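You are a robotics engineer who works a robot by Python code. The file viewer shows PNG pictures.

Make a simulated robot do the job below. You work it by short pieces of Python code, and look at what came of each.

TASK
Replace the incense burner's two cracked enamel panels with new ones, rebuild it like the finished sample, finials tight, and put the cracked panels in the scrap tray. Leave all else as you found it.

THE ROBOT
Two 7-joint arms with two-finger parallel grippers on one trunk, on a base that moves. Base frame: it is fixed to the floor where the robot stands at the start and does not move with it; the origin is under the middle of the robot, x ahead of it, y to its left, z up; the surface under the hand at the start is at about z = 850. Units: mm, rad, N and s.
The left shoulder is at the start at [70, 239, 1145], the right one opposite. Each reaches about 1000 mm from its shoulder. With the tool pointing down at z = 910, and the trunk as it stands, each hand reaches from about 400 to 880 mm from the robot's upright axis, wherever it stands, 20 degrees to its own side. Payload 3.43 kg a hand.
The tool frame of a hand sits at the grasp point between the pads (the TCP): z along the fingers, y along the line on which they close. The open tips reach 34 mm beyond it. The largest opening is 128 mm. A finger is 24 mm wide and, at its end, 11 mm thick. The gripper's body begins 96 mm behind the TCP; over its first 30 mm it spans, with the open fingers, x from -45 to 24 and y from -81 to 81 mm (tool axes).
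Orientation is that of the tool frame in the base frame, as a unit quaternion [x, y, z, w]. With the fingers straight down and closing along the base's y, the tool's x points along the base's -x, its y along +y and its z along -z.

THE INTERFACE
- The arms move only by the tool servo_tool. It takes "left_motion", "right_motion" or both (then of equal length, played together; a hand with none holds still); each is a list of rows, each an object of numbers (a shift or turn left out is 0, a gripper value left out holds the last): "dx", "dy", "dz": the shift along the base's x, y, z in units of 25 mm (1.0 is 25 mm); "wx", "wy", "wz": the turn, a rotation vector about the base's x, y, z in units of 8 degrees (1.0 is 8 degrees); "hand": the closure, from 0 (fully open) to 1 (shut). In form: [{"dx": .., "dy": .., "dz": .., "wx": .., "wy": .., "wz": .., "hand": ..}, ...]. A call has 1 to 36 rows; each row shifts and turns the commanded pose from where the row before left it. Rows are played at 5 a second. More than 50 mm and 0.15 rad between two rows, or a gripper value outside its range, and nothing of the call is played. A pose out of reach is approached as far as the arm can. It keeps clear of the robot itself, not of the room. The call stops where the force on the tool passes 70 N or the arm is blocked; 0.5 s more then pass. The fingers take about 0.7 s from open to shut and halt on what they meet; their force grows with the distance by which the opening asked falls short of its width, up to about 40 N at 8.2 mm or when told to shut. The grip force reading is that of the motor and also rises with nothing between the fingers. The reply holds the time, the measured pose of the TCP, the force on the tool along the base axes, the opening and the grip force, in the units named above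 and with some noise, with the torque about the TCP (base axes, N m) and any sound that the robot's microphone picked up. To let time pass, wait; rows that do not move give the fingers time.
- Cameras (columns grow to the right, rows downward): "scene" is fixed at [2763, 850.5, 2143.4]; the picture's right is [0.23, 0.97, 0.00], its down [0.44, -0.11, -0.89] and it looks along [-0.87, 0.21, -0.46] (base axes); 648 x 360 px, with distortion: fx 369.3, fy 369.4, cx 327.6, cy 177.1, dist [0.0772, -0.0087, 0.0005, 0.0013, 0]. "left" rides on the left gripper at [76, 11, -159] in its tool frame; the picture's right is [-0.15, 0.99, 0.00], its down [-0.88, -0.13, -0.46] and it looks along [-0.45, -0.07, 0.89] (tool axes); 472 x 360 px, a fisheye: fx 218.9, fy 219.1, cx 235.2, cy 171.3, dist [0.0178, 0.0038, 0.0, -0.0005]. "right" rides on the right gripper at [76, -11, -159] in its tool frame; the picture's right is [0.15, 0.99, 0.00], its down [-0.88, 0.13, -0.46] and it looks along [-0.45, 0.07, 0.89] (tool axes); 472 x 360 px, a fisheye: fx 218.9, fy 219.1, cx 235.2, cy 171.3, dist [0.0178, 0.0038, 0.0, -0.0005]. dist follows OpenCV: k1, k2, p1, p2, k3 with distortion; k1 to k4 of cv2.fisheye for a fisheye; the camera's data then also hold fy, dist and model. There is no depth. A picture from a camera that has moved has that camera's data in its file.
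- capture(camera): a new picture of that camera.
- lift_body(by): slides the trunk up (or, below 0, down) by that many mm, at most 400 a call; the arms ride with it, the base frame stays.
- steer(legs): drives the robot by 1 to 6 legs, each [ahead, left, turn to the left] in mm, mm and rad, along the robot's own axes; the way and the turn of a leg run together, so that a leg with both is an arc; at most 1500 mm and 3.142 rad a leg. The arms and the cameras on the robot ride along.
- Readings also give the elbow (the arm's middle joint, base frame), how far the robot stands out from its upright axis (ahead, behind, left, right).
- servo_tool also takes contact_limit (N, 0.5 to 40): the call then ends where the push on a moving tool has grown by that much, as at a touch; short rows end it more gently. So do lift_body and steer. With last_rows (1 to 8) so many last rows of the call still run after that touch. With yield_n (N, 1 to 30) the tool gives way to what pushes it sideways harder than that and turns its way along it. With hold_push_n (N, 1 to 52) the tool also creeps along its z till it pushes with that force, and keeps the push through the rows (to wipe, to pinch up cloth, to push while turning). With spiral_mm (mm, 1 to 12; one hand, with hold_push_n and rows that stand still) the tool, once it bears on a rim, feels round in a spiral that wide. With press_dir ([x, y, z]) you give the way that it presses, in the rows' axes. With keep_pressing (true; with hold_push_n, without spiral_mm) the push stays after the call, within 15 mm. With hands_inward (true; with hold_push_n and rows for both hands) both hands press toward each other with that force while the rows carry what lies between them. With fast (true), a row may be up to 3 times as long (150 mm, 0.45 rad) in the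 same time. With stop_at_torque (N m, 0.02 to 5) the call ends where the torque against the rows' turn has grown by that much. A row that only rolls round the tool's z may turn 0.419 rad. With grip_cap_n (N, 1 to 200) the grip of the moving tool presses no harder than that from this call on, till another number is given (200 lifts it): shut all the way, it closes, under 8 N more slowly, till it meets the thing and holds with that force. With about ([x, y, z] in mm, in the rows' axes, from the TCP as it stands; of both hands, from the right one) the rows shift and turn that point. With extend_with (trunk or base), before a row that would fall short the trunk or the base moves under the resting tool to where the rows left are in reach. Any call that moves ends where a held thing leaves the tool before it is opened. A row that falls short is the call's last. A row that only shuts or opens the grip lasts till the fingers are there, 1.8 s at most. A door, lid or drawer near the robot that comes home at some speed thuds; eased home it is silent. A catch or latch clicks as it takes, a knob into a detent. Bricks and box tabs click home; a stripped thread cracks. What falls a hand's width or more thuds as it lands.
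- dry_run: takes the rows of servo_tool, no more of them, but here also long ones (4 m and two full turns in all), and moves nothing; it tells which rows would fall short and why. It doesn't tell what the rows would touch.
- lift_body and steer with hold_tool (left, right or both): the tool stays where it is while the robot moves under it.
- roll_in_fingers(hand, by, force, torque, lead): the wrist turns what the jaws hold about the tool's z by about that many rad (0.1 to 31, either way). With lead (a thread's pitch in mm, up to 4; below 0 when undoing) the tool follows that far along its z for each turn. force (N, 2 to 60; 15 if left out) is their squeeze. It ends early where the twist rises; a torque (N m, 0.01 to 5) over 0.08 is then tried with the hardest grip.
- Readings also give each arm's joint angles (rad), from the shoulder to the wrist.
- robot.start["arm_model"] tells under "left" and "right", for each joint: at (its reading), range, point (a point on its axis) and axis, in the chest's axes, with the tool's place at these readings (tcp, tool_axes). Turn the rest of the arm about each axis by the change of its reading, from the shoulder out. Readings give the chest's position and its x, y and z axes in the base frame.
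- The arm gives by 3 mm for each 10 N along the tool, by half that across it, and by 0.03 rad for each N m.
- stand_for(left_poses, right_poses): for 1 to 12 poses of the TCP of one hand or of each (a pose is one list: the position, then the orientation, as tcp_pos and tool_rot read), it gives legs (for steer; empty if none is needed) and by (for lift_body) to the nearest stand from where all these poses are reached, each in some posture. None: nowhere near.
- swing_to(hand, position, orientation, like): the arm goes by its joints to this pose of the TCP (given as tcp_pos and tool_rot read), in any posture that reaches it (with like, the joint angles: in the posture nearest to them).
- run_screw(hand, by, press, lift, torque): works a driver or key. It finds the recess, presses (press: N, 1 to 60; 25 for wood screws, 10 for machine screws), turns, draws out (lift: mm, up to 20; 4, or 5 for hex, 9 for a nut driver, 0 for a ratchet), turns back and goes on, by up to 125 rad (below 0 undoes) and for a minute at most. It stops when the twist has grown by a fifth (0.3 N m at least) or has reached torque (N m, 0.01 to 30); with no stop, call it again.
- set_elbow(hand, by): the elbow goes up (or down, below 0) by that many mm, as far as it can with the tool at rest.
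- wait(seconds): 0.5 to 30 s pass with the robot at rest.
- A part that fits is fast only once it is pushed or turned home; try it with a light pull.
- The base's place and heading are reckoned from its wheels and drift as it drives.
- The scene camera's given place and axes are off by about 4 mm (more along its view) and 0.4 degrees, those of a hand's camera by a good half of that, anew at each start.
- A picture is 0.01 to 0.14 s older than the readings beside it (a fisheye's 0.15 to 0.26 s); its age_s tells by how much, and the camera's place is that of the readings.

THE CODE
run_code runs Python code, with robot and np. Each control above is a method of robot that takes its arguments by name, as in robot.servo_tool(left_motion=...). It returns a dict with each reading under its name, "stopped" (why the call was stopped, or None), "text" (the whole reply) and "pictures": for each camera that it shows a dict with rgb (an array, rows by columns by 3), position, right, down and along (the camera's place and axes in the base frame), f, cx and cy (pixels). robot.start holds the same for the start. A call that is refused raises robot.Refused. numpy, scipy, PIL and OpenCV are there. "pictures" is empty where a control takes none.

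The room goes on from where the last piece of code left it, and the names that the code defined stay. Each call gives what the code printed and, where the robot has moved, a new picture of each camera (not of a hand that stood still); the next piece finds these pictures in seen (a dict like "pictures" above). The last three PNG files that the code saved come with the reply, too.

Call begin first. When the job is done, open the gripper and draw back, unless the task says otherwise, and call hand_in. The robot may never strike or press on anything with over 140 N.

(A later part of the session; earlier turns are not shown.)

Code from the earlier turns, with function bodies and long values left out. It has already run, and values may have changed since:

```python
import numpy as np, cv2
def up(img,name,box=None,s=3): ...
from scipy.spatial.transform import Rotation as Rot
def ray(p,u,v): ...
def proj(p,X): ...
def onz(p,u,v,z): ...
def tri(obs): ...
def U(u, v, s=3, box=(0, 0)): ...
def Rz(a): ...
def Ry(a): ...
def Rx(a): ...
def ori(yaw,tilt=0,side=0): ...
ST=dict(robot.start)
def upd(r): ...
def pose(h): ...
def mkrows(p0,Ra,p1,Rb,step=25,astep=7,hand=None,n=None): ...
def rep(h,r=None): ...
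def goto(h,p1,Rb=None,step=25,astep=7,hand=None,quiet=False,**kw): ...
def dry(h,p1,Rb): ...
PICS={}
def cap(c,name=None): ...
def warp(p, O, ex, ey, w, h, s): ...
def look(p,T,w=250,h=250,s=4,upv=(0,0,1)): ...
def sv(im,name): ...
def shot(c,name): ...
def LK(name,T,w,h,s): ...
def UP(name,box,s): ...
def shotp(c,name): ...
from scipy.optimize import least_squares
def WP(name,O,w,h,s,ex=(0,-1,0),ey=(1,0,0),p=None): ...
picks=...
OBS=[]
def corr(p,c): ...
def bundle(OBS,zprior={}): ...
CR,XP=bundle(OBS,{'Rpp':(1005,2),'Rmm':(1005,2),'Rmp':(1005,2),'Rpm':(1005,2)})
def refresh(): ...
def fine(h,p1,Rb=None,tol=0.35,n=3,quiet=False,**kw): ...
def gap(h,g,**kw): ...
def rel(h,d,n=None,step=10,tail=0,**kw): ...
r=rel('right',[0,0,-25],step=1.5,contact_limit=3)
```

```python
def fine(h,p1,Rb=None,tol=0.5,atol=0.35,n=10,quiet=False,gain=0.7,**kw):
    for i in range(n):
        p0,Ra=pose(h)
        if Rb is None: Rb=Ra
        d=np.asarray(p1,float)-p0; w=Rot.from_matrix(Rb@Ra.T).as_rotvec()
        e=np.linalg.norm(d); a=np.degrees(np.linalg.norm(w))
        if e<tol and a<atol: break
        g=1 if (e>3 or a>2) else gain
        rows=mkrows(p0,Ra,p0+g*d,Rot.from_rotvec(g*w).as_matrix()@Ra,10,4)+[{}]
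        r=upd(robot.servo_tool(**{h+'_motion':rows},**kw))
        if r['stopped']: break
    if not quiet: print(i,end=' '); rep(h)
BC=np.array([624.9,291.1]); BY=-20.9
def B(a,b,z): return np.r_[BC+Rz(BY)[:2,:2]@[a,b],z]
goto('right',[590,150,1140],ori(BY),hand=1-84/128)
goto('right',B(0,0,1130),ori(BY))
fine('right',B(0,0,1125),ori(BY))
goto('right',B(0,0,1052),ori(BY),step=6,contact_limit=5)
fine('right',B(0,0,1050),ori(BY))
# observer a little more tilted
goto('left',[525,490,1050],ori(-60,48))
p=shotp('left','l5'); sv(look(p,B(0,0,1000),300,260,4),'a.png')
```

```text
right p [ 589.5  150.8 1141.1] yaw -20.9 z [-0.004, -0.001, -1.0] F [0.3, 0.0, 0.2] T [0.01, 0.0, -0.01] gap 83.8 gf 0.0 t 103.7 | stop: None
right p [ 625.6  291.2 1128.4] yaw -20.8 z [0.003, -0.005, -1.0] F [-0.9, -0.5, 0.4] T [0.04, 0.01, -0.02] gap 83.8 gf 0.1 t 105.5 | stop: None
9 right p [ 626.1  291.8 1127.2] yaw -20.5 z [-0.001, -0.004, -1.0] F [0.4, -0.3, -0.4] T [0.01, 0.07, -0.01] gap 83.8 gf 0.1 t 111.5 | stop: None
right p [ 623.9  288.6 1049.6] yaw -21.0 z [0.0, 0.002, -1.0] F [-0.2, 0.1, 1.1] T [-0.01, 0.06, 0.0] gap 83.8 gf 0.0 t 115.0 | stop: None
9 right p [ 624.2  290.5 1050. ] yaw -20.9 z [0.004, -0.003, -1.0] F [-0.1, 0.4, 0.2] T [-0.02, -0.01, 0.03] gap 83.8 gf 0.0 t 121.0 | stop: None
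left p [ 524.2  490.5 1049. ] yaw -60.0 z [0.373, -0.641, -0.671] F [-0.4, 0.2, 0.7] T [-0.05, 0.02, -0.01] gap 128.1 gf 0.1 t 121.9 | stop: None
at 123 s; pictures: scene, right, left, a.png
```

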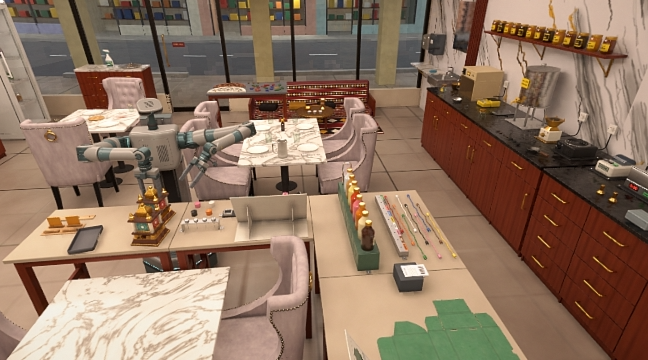

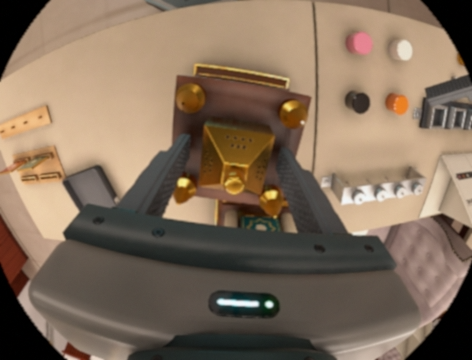

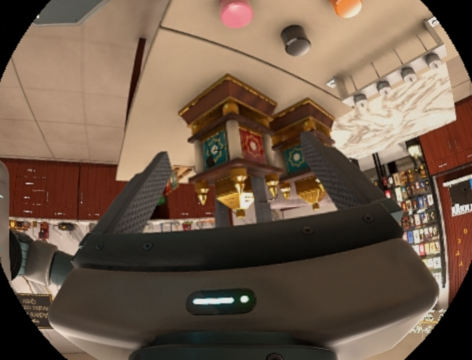

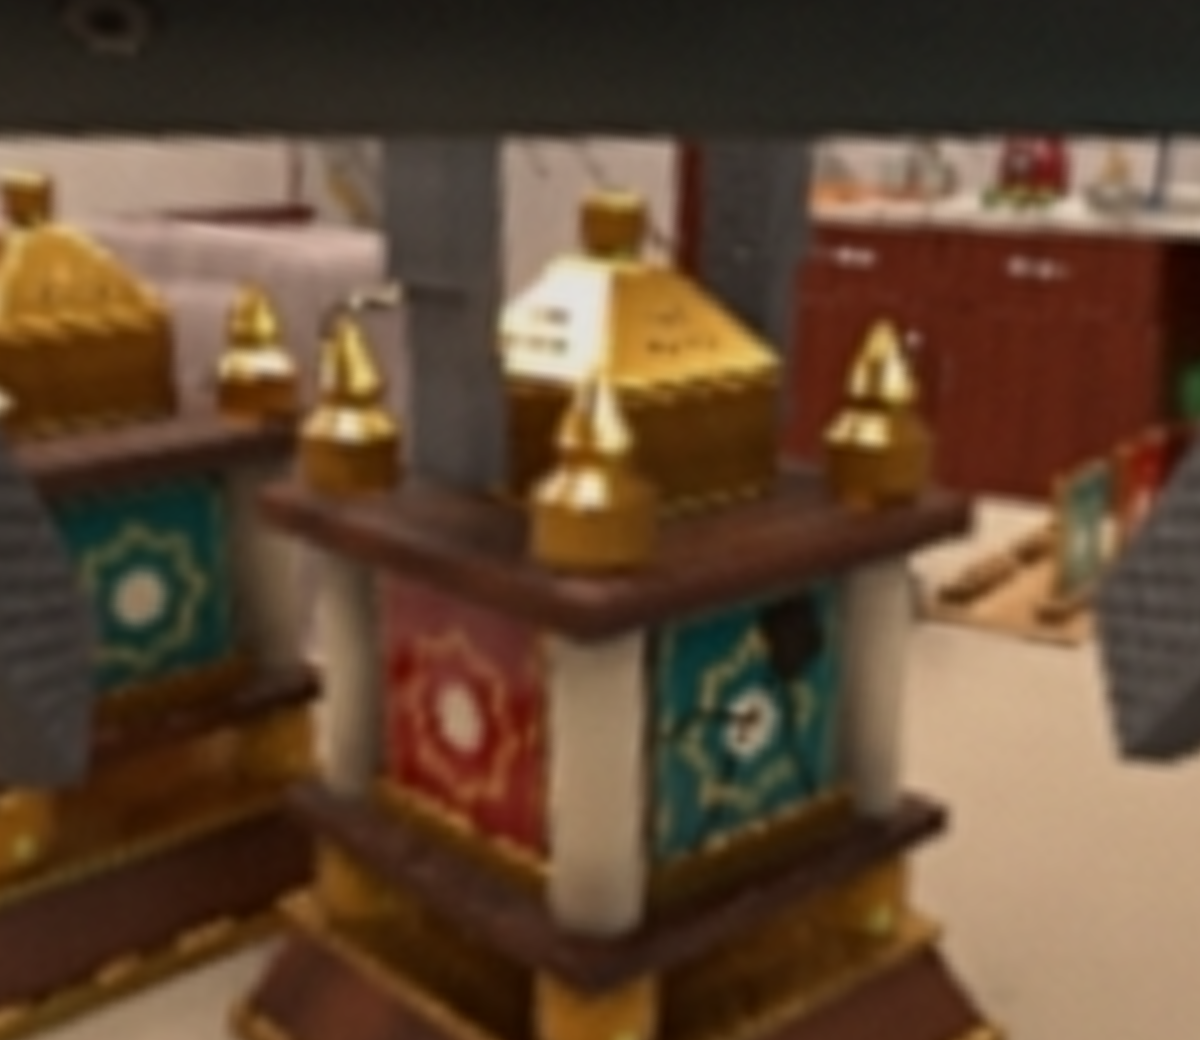

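```python
r=upd(robot.servo_tool(right_motion=[{'hand':1.0},{},{},{}],grip_cap_n=20)); rep('right')
refresh(); rep('right')
r=rel('right',[0,0,6],step=1,contact_limit=5,tail=2)
refresh(); rep('right')
p=shotp('left','l6'); sv(look(p,B(0,0,1000),300,260,4),'a.png')
```

```text
right p [ 624.6  291.6 1049.2] yaw -20.6 z [-0.004, -0.001, -1.0] F [0.2, -0.7, -0.1] T [0.01, -0.03, 0.02] gap 57.7 gf 19.5 t 124.7 | stop: None
right p [ 624.7  291.7 1049.2] yaw -20.6 z [-0.004, -0.001, -1.0] F [0.3, -0.8, -0.2] T [0.01, -0.02, -0.02] gap 57.7 gf 20.1 t 125.2 | stop: None
right p [ 624.9  291.  1056.9] yaw -20.6 z [-0.004, -0.001, -1.0] F [0.7, 0.2, -1.8] T [-0.01, 0.01, -0.02] gap 57.7 gf 19.6 t 127.0 | stop: None
right p [ 624.9  291.1 1056.9] yaw -20.6 z [-0.004, -0.001, -1.0] F [0.3, -0.2, -1.4] T [0.0, 0.03, 0.0] gap 57.7 gf 19.9 t 127.5 | stop: None
at 128 s; pictures: scene, right, a.png
```

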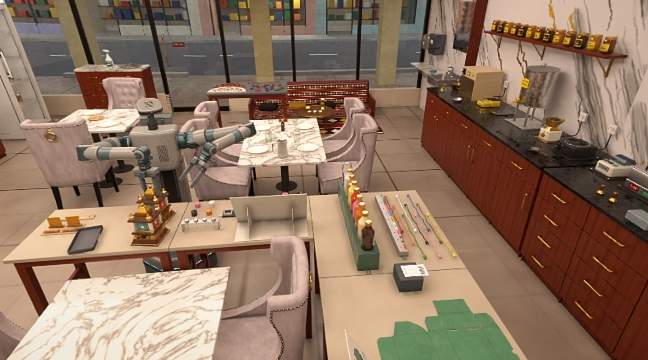

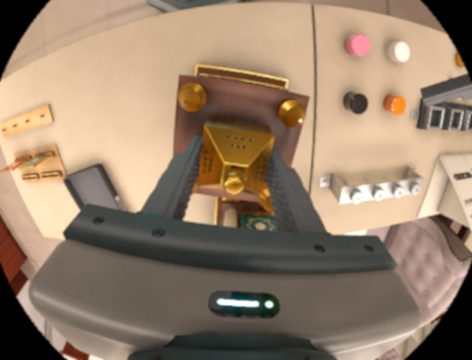

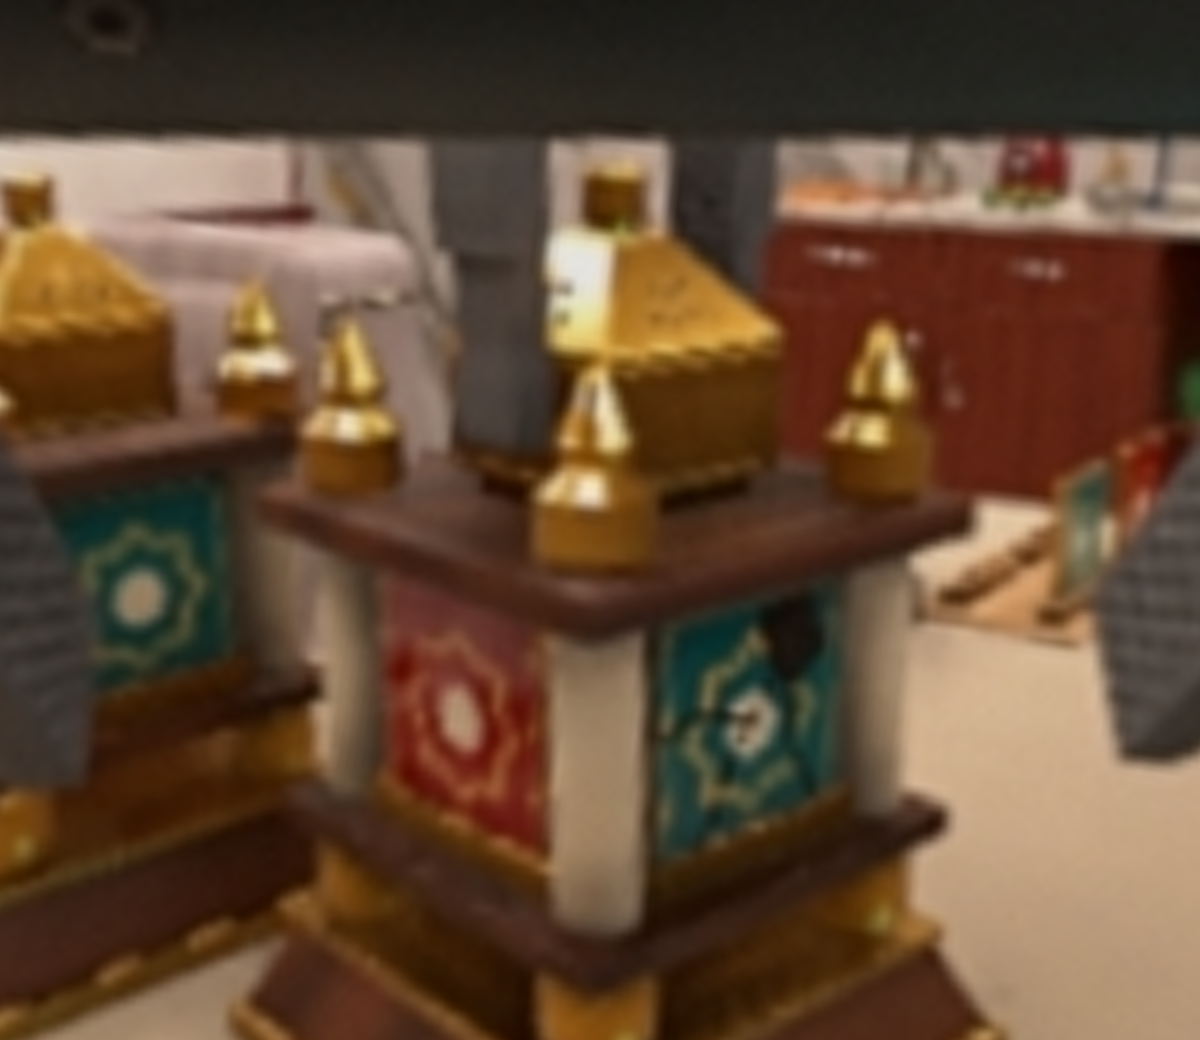

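```python
DOME_GRIP=(np.array([624.7,291.6,1049.2]),pose('right')[1])
rel('right',[0,0,20],step=2,contact_limit=5)
p=shotp('left','l7'); sv(look(p,B(0,0,1030),200,160,6),'a.png')
rel('right',[0,0,60],step=8)
p=shotp('right','dome_held')
goto('right',[700,130,1140],ori(BY),step=15)
goto('right',[760,100,1000],ori(0),step=15)
p=shotp('right','r4'); sv(warp(corr(p,CR),[700,60,852],[0,-1,0],[1,0,0],500,600,1.6),'b.png')
```

```text
right p [ 625.1  290.9 1076.6] yaw -20.6 z [-0.004, -0.001, -1.0] F [-0.5, 0.3, -2.0] T [0.04, 0.01, -0.03] gap 57.7 gf 19.8 t 130.6 | stop: None
right p [ 623.1  291.3 1135.4] yaw -20.6 z [-0.004, -0.001, -1.0] F [0.3, -0.4, -2.4] T [0.0, -0.02, -0.02] gap 57.7 gf 19.6 t 133.1 | stop: None
right p [ 700.8  129.6 1142.6] yaw -20.6 z [0.004, -0.003, -1.0] F [0.2, 0.0, -2.4] T [0.0, 0.01, 0.05] gap 57.7 gf 19.3 t 137.2 | stop: None
right p [759.9  99.9 998.6] yaw -0.1 z [0.004, 0.002, -1.0] F [-0.7, 0.6, -1.5] T [0.0, -0.01, -0.01] gap 57.7 gf 19.6 t 140.0 | stop: None
at 141 s; pictures: scene, right, a.png, b.png
```

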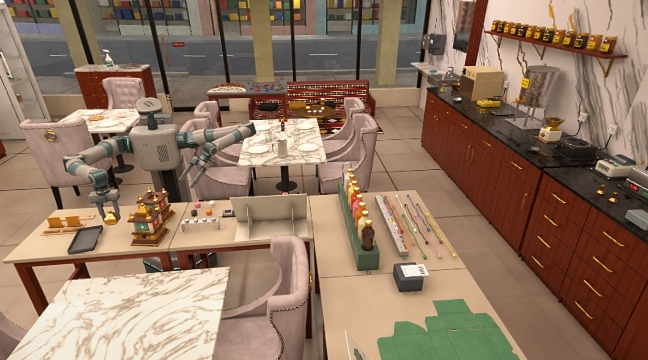

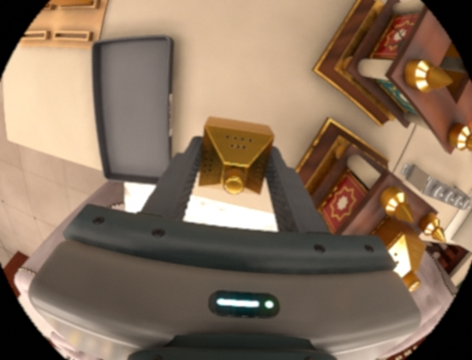

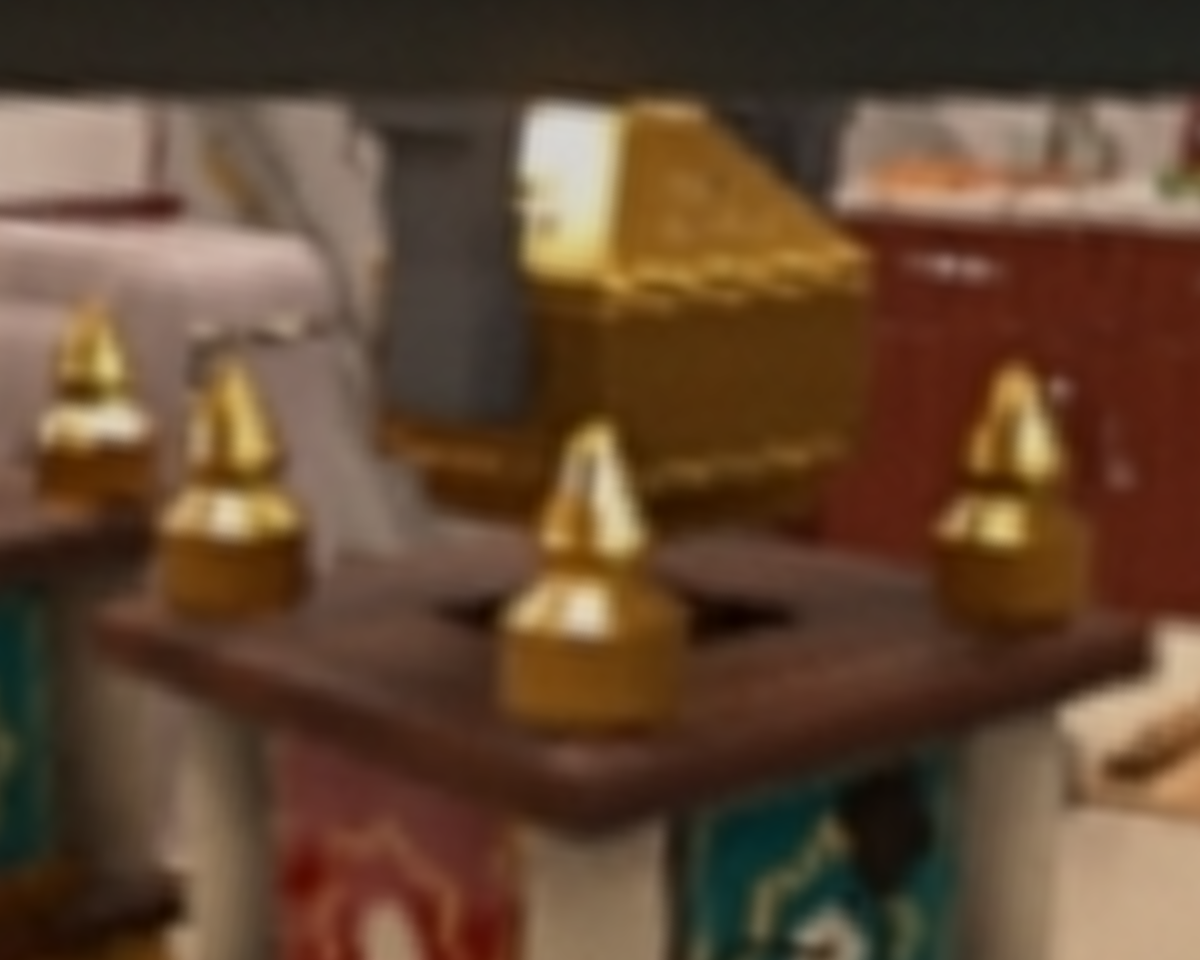

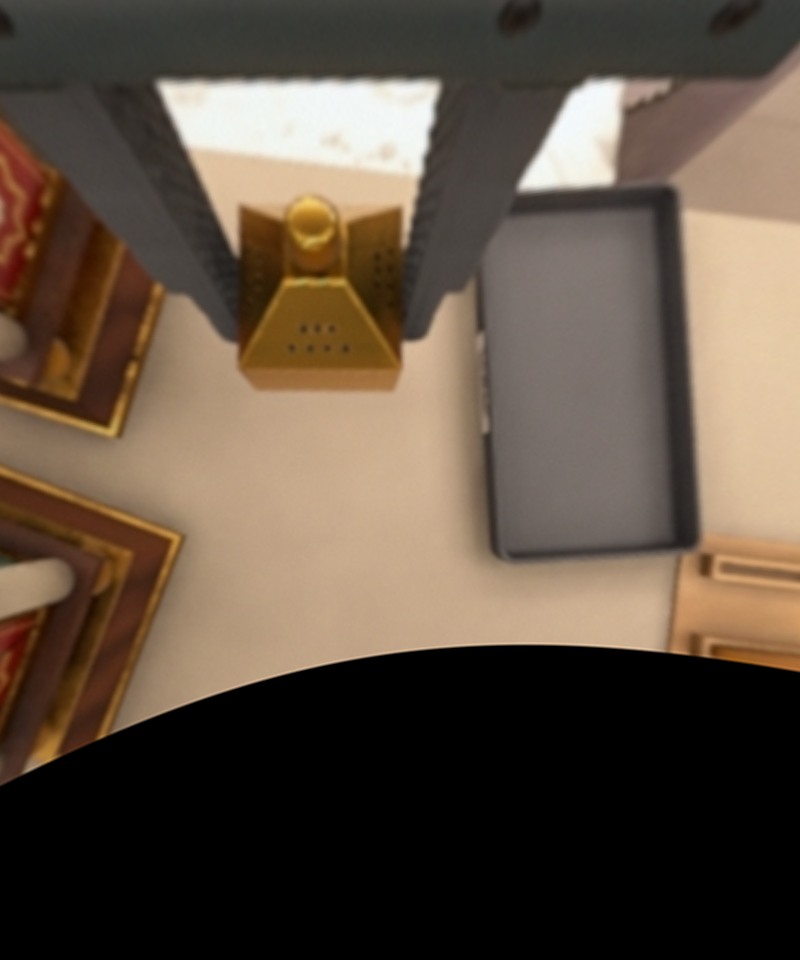

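```python
goto('right',[755,100,920],ori(0),step=10,contact_limit=6)
fine('right',[755,100,916],ori(0),tol=1.0,n=3)
r=rel('right',[0,0,-24],step=1.5,contact_limit=4)
refresh(); rep('right')
```

```text
right p [756.8 101.3 919.8] yaw -0.2 z [-0.006, 0.002, -1.0] F [1.0, -0.3, -2.1] T [0.03, 0.03, 0.0] gap 57.7 gf 19.6 t 144.2 | stop: None
2 right p [754.8  99.1 916.3] yaw 0.2 z [0.0, -0.002, -1.0] F [0.0, 0.0, -2.5] T [0.0, 0.01, -0.02] gap 57.7 gf 19.5 t 145.3 | stop: None
right p [754.1 100.3 904.7] yaw 0.3 z [0.0, -0.002, -1.0] F [0.7, -0.3, 0.7] T [0.03, -0.01, 0.0] gap 57.7 gf 20.0 t 148.0 | stop: stopped in row 11 (right hand): the force on the tool changed by as much as was asked; the commanded pose now lies on the row's line, as far along as the tool got
right p [754.1 100.3 904.7] yaw 0.3 z [0.0, -0.002, -1.0] F [0.1, -0.8, 0.2] T [0.01, 0.02, 0.01] gap 57.7 gf 19.5 t 148.5 | stop: None
at 149 s; pictures: scene, right
```

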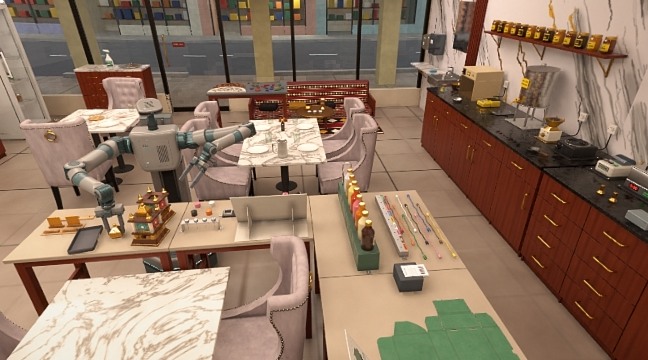

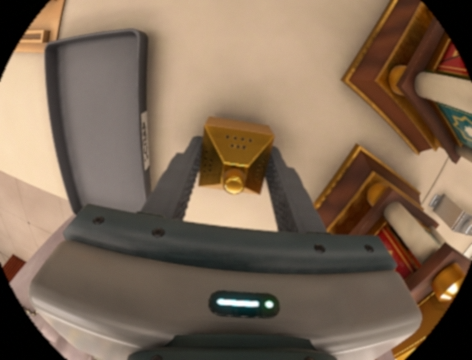

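```python
DOME_PARK=pose('right')
gap('right',80)
rel('right',[0,0,60],step=10)
goto('right',[740,110,1120],ori(0))
goto('right',B(35,0,1110),ori(BY))
p=shotp('right','r5'); sv(warp(corr(p,CR),B(0,0,1005.4),-Rz(BY)[:,1],Rz(BY)[:,0],160,160,6),'a.png')
```

```text
right p [754.1 100.6 904.7] yaw 0.3 z [-0.002, -0.002, -1.0] F [0.2, 0.8, -0.3] T [0.0, 0.02, 0.0] gap 79.7 gf 0.0 t 149.5 | stop: None
right p [753.9  99.2 965. ] yaw 0.3 z [0.0, -0.002, -1.0] F [1.2, 0.0, 0.2] T [0.01, 0.0, -0.01] gap 79.7 gf 0.0 t 151.2 | stop: None
right p [ 738.6  110.1 1118.7] yaw -0.2 z [-0.002, 0.008, -1.0] F [-0.1, 0.9, 0.1] T [-0.01, 0.0, 0.01] gap 79.7 gf 0.0 t 153.2 | stop: None
right p [ 659.2  278.1 1110.8] yaw -20.7 z [0.003, -0.005, -1.0] F [0.1, 0.4, 0.0] T [-0.01, 0.01, 0.0] gap 79.7 gf 0.1 t 155.4 | stop: None
at 156 s; pictures: scene, right, a.png
```

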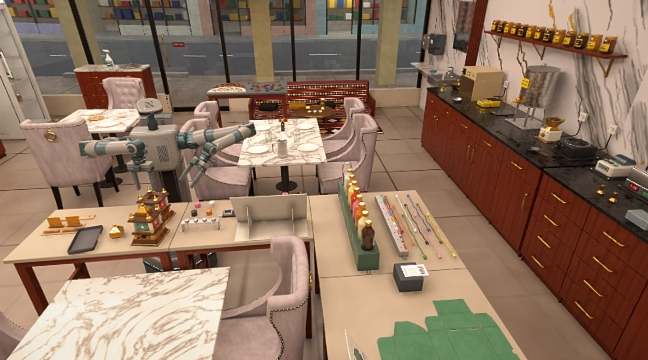

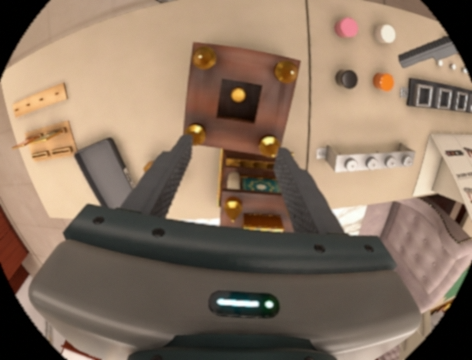

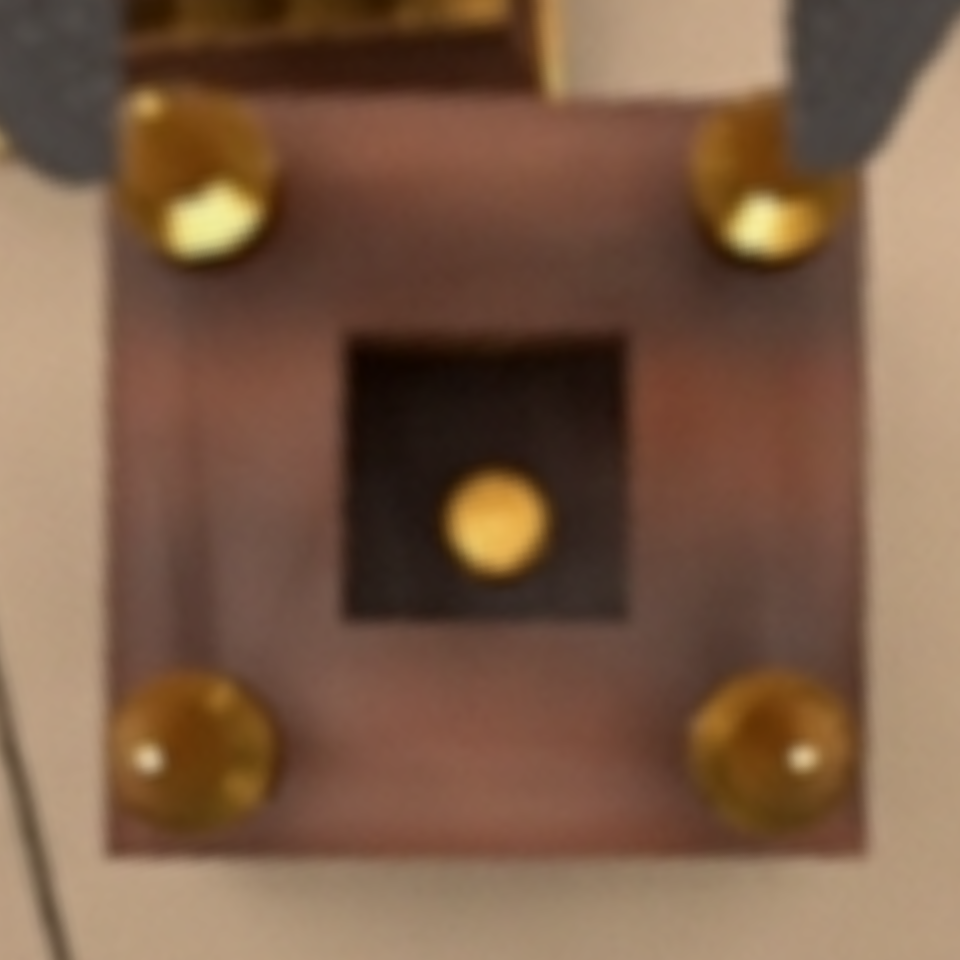

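```python
def settle(h,p1,Rb,tol=0.6,ztol=1.2,atol=0.5,n=12,quiet=False,**kw):
    # small corrections, with falling gain, till the measured pose is close
    p1=np.asarray(p1,float)
    for i in range(n):
        p0,Ra=pose(h); d=p1-p0; w=Rot.from_matrix(Rb@Ra.T).as_rotvec(); a=np.degrees(np.linalg.norm(w))
        if np.linalg.norm(d[:2])<tol and abs(d[2])<ztol and a<atol: break
        g=1 if (np.linalg.norm(d)>3.5 or a>2) else 0.45
        rows=mkrows(p0,Ra,p0+g*d,Rot.from_rotvec(g*w).as_matrix()@Ra,10,4)+[{}]
        r=upd(robot.servo_tool(**{h+'_motion':rows},**kw))
        if r['stopped']: break
    if not quiet: print(i,end=' '); rep(h)
FIN={'mp':(-45.2,45.2),'mm':(-45.2,-45.2),'pm':(45.2,-45.2),'pp':(45.2,45.2)}
Y0=-111
goto('right',B(*FIN['mp'],1110),ori(Y0),hand=1-46/128)
goto('right',B(*FIN['mp'],1050),ori(Y0),step=8,contact_limit=5)
settle('right',B(*FIN['mp'],1043),ori(Y0))
p=shotp('left','l8'); sv(look(p,B(-20,20,1020),200,160,5),'a.png')
p=shotp('right','r6'); up(p['rgb'],'b.png',(160,70,320,230),5)
```

```text
right p [ 600.2  350.7 1107.4] yaw -111.4 z [0.001, -0.002, -1.0] F [-0.2, -0.8, -0.6] T [-0.01, 0.02, -0.01] gap 45.5 gf 0.1 t 159.2 | stop: None
right p [ 596.   348.4 1051.4] yaw -110.8 z [-0.001, 0.002, -1.0] F [0.1, 0.6, 0.1] T [-0.01, 0.01, -0.02] gap 45.5 gf 0.1 t 162.0 | stop: None
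7 right p [ 598.8  349.1 1042.9] yaw -110.8 z [-0.003, 0.001, -1.0] F [-0.3, -0.9, -0.2] T [0.0, 0.0, 0.02] gap 45.5 gf 0.1 t 166.1 | stop: None
at 167 s; pictures: scene, right, a.png, b.png
```

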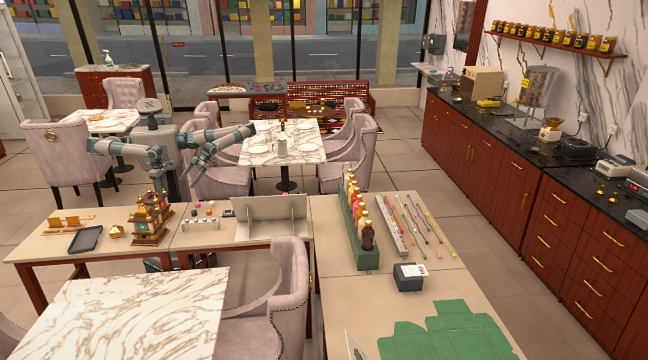

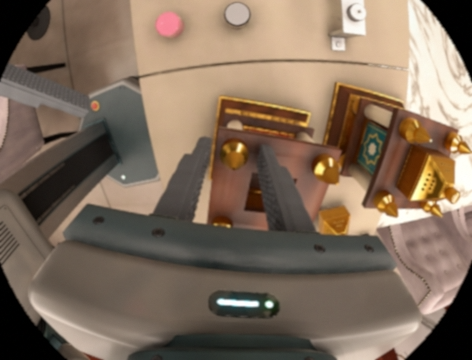

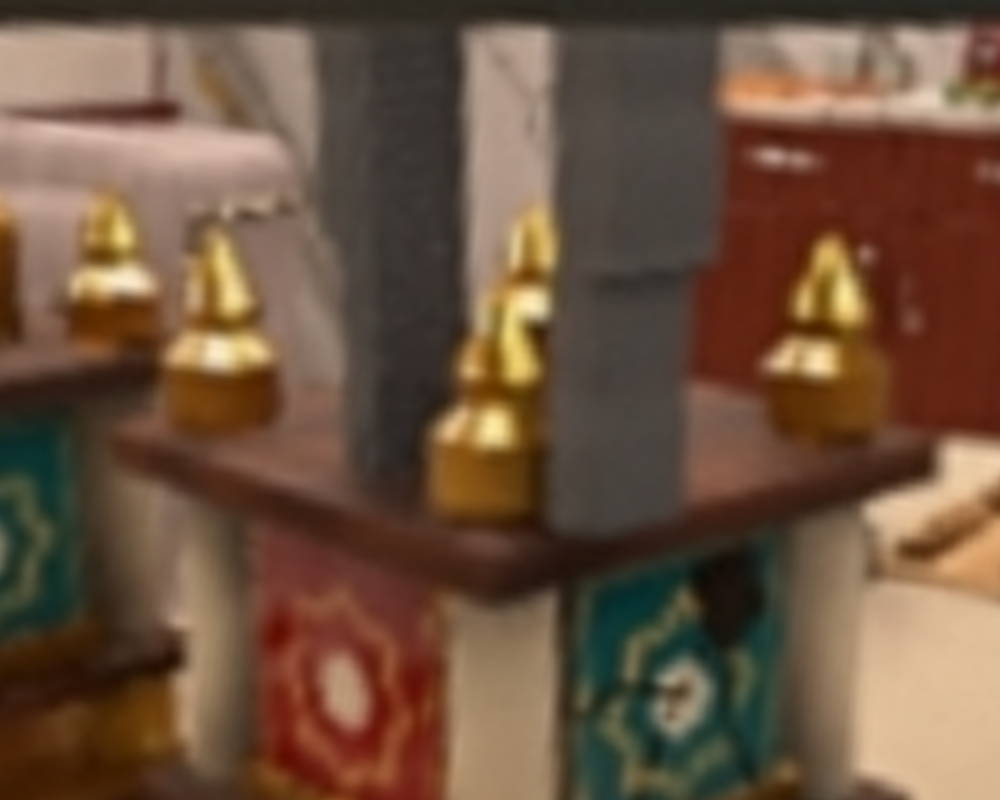

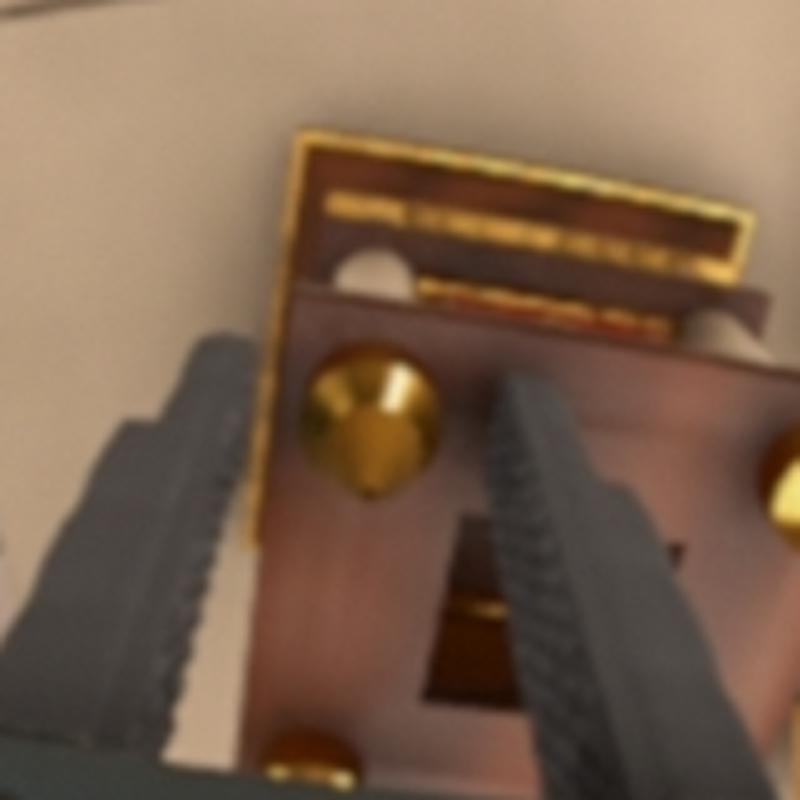

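```python
r=upd(robot.servo_tool(right_motion=[{'hand':1.0},{},{},{}],grip_cap_n=25)); rep('right')
p=shotp('right','r7'); a=cv2.resize(p['rgb'][70:230,160:320],None,fx=4,fy=4,interpolation=cv2.INTER_CUBIC)
r=upd(robot.servo_tool(right_motion=[{'wz':0.5}]*5+[{},{}],stop_at_torque=0.5,grip_cap_n=200)); rep('right')
p=shotp('right','r8'); b=cv2.resize(p['rgb'][70:230,160:320],None,fx=4,fy=4,interpolation=cv2.INTER_CUBIC)
sv(np.hstack([a,b]),'b.png')
p=shotp('left','l9'); sv(look(p,B(-20,20,1020),200,160,5),'a.png')
```

```text
right p [ 598.3  349.2 1042.8] yaw -110.8 z [0.002, -0.003, -1.0] F [-2.4, 2.0, 0.9] T [0.05, 0.01, -0.02] gap 25.8 gf 23.4 t 169.1 | stop: None
right p [ 598.8  349.  1042.9] yaw -90.9 z [0.003, -0.003, -1.0] F [0.7, 2.6, -0.4] T [0.03, -0.07, -0.12] gap 25.0 gf 39.1 t 171.2 | stop: None
at 172 s; pictures: scene, right, b.png, a.png
```

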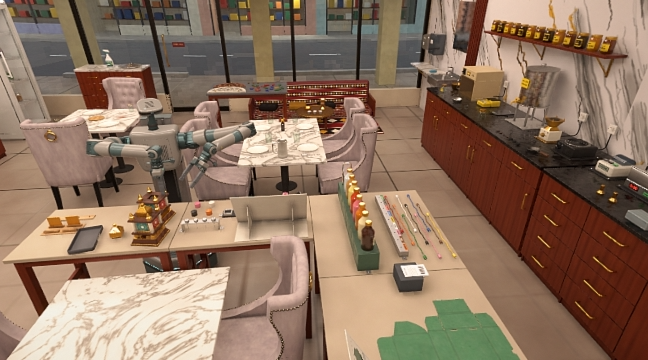

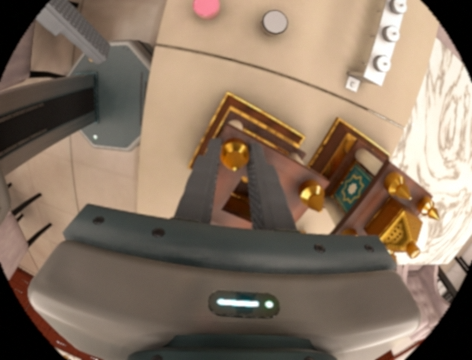

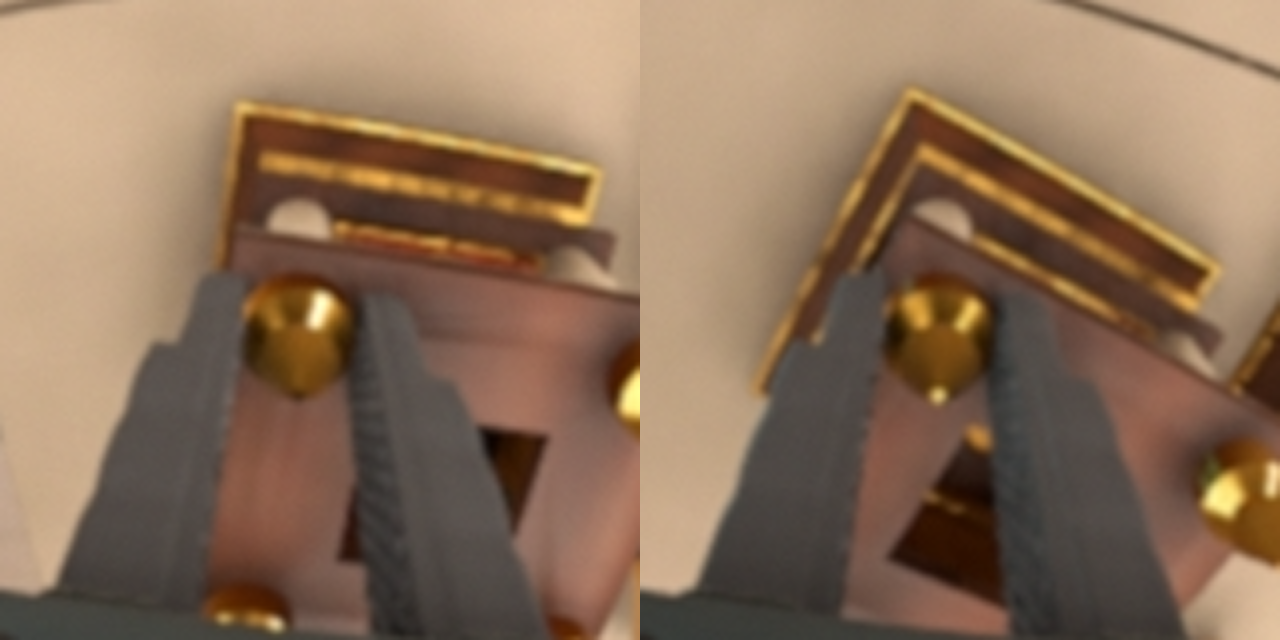

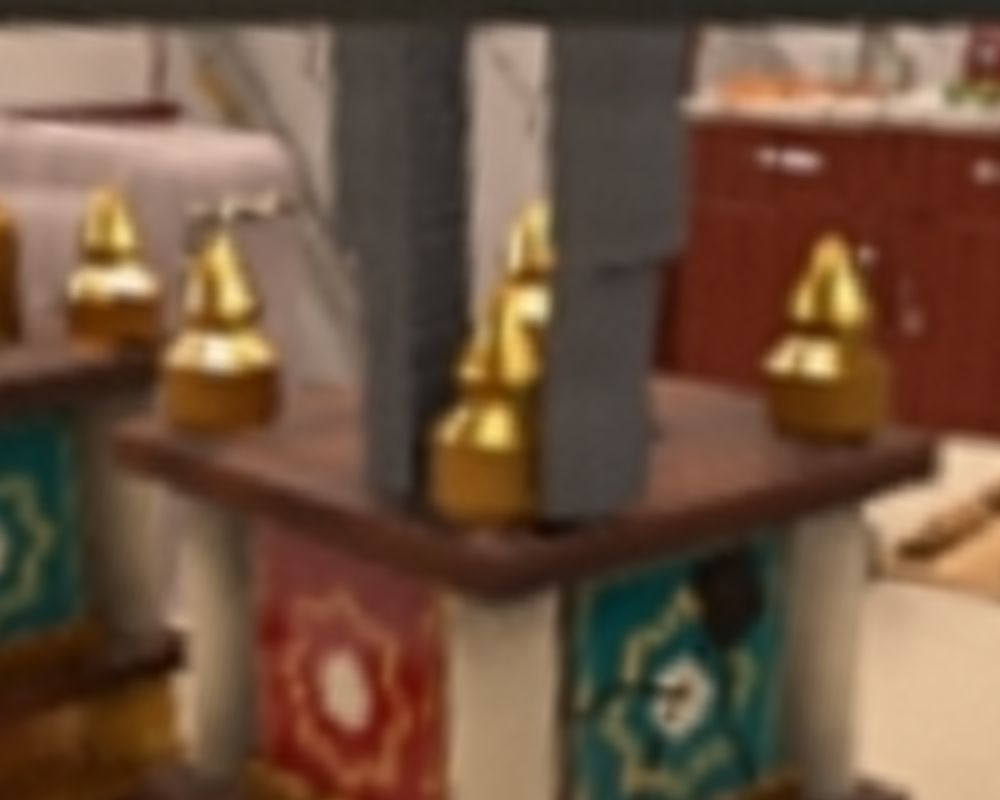

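```python
r=upd(robot.roll_in_fingers(hand='right',by=-6.28,force=25,lead=-1.0)); print(r['text'])
p=shotp('left','l10'); sv(look(p,B(-20,20,1020),200,160,5),'a.png')
```

```text
t: 205.9
left_tcp_pos: [525.2, 490.6, 1049.9]
left_tool_rot: [0.457, 0.791, -0.202, 0.353]
left_contact_force: [-1.1, -0.6, 0.3]
left_mean force: [-0.07, -0.05, -0.23]
left_wrist_torque: [-0.01, -0.02, 0.0]
left_finger_gap: 128.1
left_gripper_force: 0.0
left_joint angles: [-0.822, 1.897, 0.892, 2.264, 1.897, -0.632, -0.183]
left_elbow: [208.4, 890.9, 1239.2]
right_tcp_pos: [598.1, 350.7, 1044.0]
right_tool_rot: [0.716, 0.698, -0.001, 0.004]
right_contact_force: [-0.1, -1.4, -0.2]
right_mean force: [0.21, 0.44, 0.02]
right_wrist_torque: [0.03, -0.01, 0.02]
right_finger_gap: 40.3
right_gripper_force: 0.1
right_joint angles: [1.827, 0.031, -1.571, 1.37, -1.33, 1.634, -0.209]
right_elbow: [485.3, 31.9, 1258.5]
trunk travel left (down, up): [-626.0, 314.0]
robot x, y, heading: [2.2, 254.7, -0.012]
stands out: [662.0, 299.0, 721.0, 302.0]
chest position: [5.2, 256.9, 1144.8]
chest axes: [[1.0, -0.0069, -0.0038], [0.0069, 1.0, -0.002], [0.0038, 0.0019, 1.0]]
fingers rolled: -6.283
strokes: 4
at 207 s; pictures: scene, right, a.png
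```

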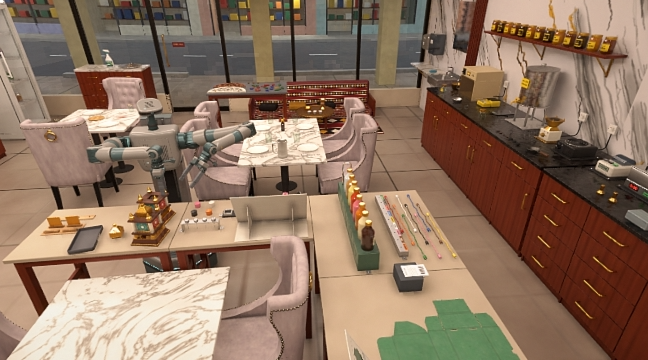

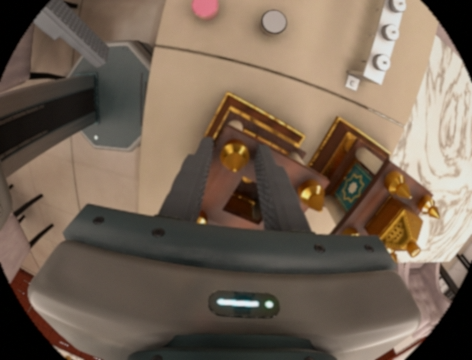

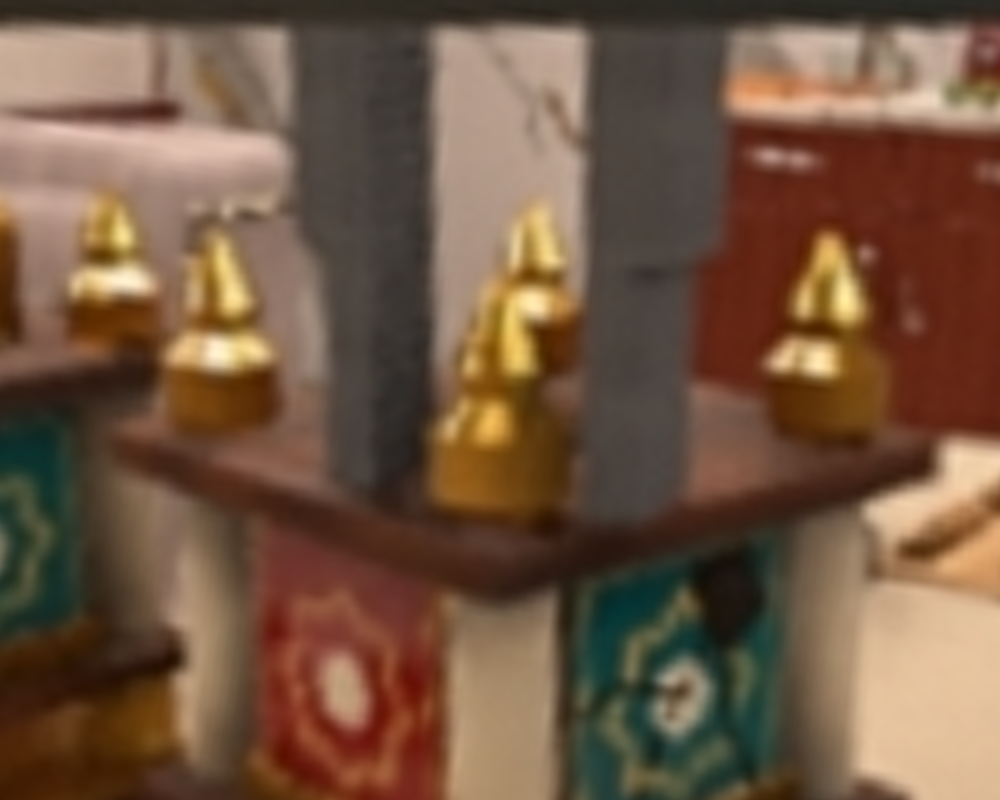

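```python
def tail(r): 
    t=r['text']; print(t[t.find('chest axes'):].split('\n',1)[-1])
r=upd(robot.roll_in_fingers(hand='right',by=-18.8,force=20,lead=-1.0)); tail(r); rep('right')
p=shotp('left','l11'); sv(look(p,B(-20,20,1020),200,160,5),'a.png')
```

```text
fingers rolled: -18.151
strokes: 7
right p [ 598.8  352.5 1046.8] yaw 48.3 z [-0.004, -0.002, -1.0] F [1.0, -0.2, -0.7] T [0.0, -0.02, 0.02] gap 40.3 gf 0.1 t 278.1 | stop: None
at 279 s; pictures: scene, right, a.png
```

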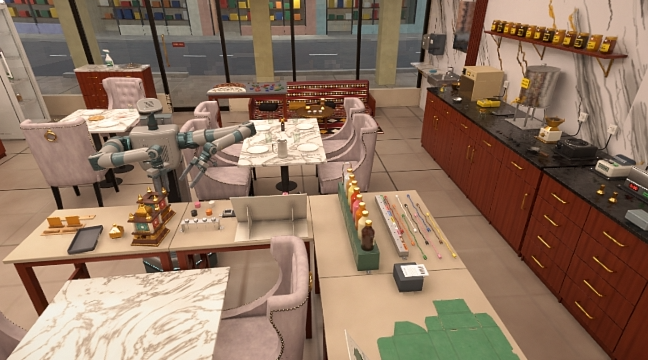

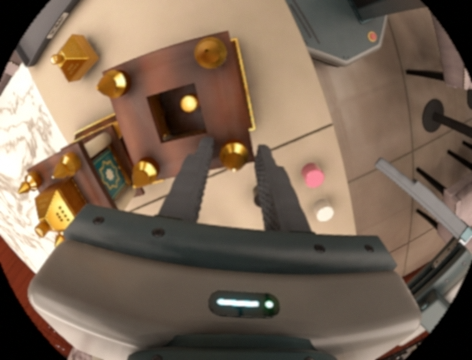

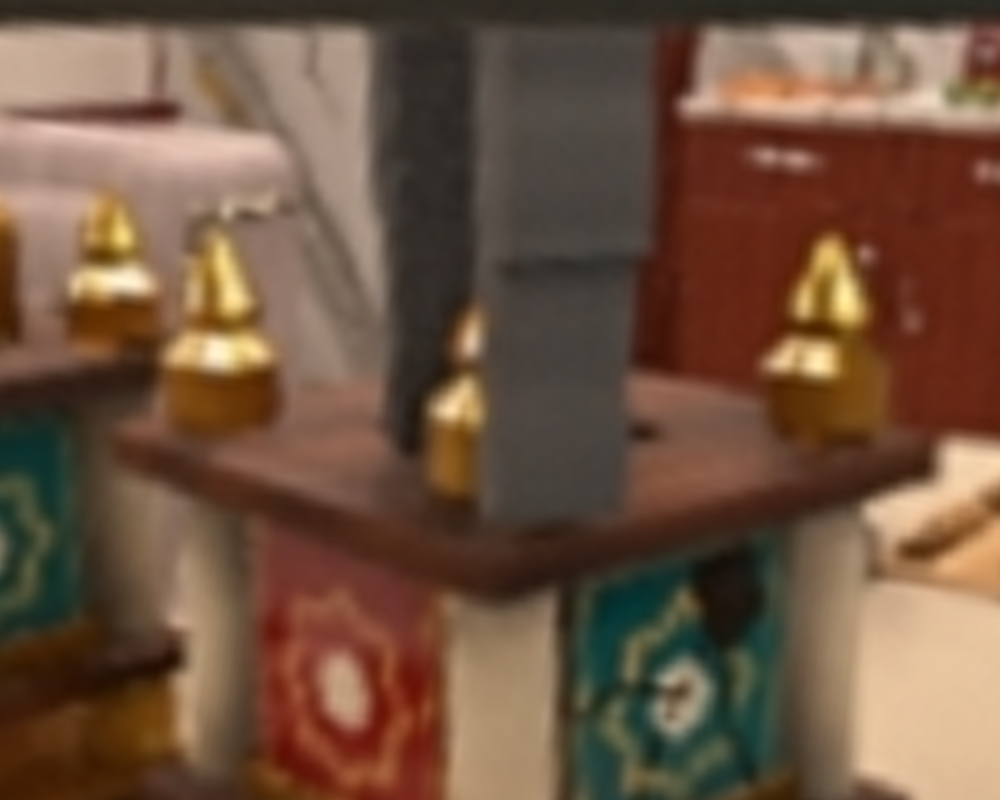

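```python
gap('right',46)
goto('right',B(*FIN['mp'],1047),ori(Y0),astep=8)
settle('right',B(*FIN['mp'],1047.5),ori(Y0))
p=shotp('left','l12'); sv(look(p,B(-20,20,1020),200,160,5),'b.png')
r=upd(robot.roll_in_fingers(hand='right',by=-18.8,force=20,lead=-1.0)); tail(r); rep('right')
p=shotp('left','l11'); sv(look(p,B(-20,20,1020),200,160,5),'a.png')
```

```text
right p [ 599.3  350.8 1046.3] yaw 48.3 z [-0.004, -0.002, -1.0] F [-0.1, 0.3, -0.5] T [0.0, -0.01, -0.04] gap 46.3 gf 0.1 t 279.7 | stop: None
right p [ 600.5  350.  1046.8] yaw -111.2 z [-0.006, -0.009, -1.0] F [0.4, 1.1, -0.4] T [0.02, -0.03, 0.02] gap 46.3 gf 0.0 t 284.3 | stop: None
6 right p [ 598.7  349.1 1047.9] yaw -111.1 z [-0.002, -0.004, -1.0] F [-0.2, 0.8, 0.0] T [0.02, 0.02, 0.02] gap 46.3 gf 0.0 t 287.9 | stop: None
fingers rolled: -15.359
strokes: 7
right p [ 598.9  351.3 1050.9] yaw 51.8 z [-0.015, -0.005, -1.0] F [0.7, -0.6, -0.2] T [-0.01, 0.0, 0.03] gap 39.4 gf 0.1 t 350.8 | stop: None
at 351 s; pictures: scene, right, b.png, a.png
```

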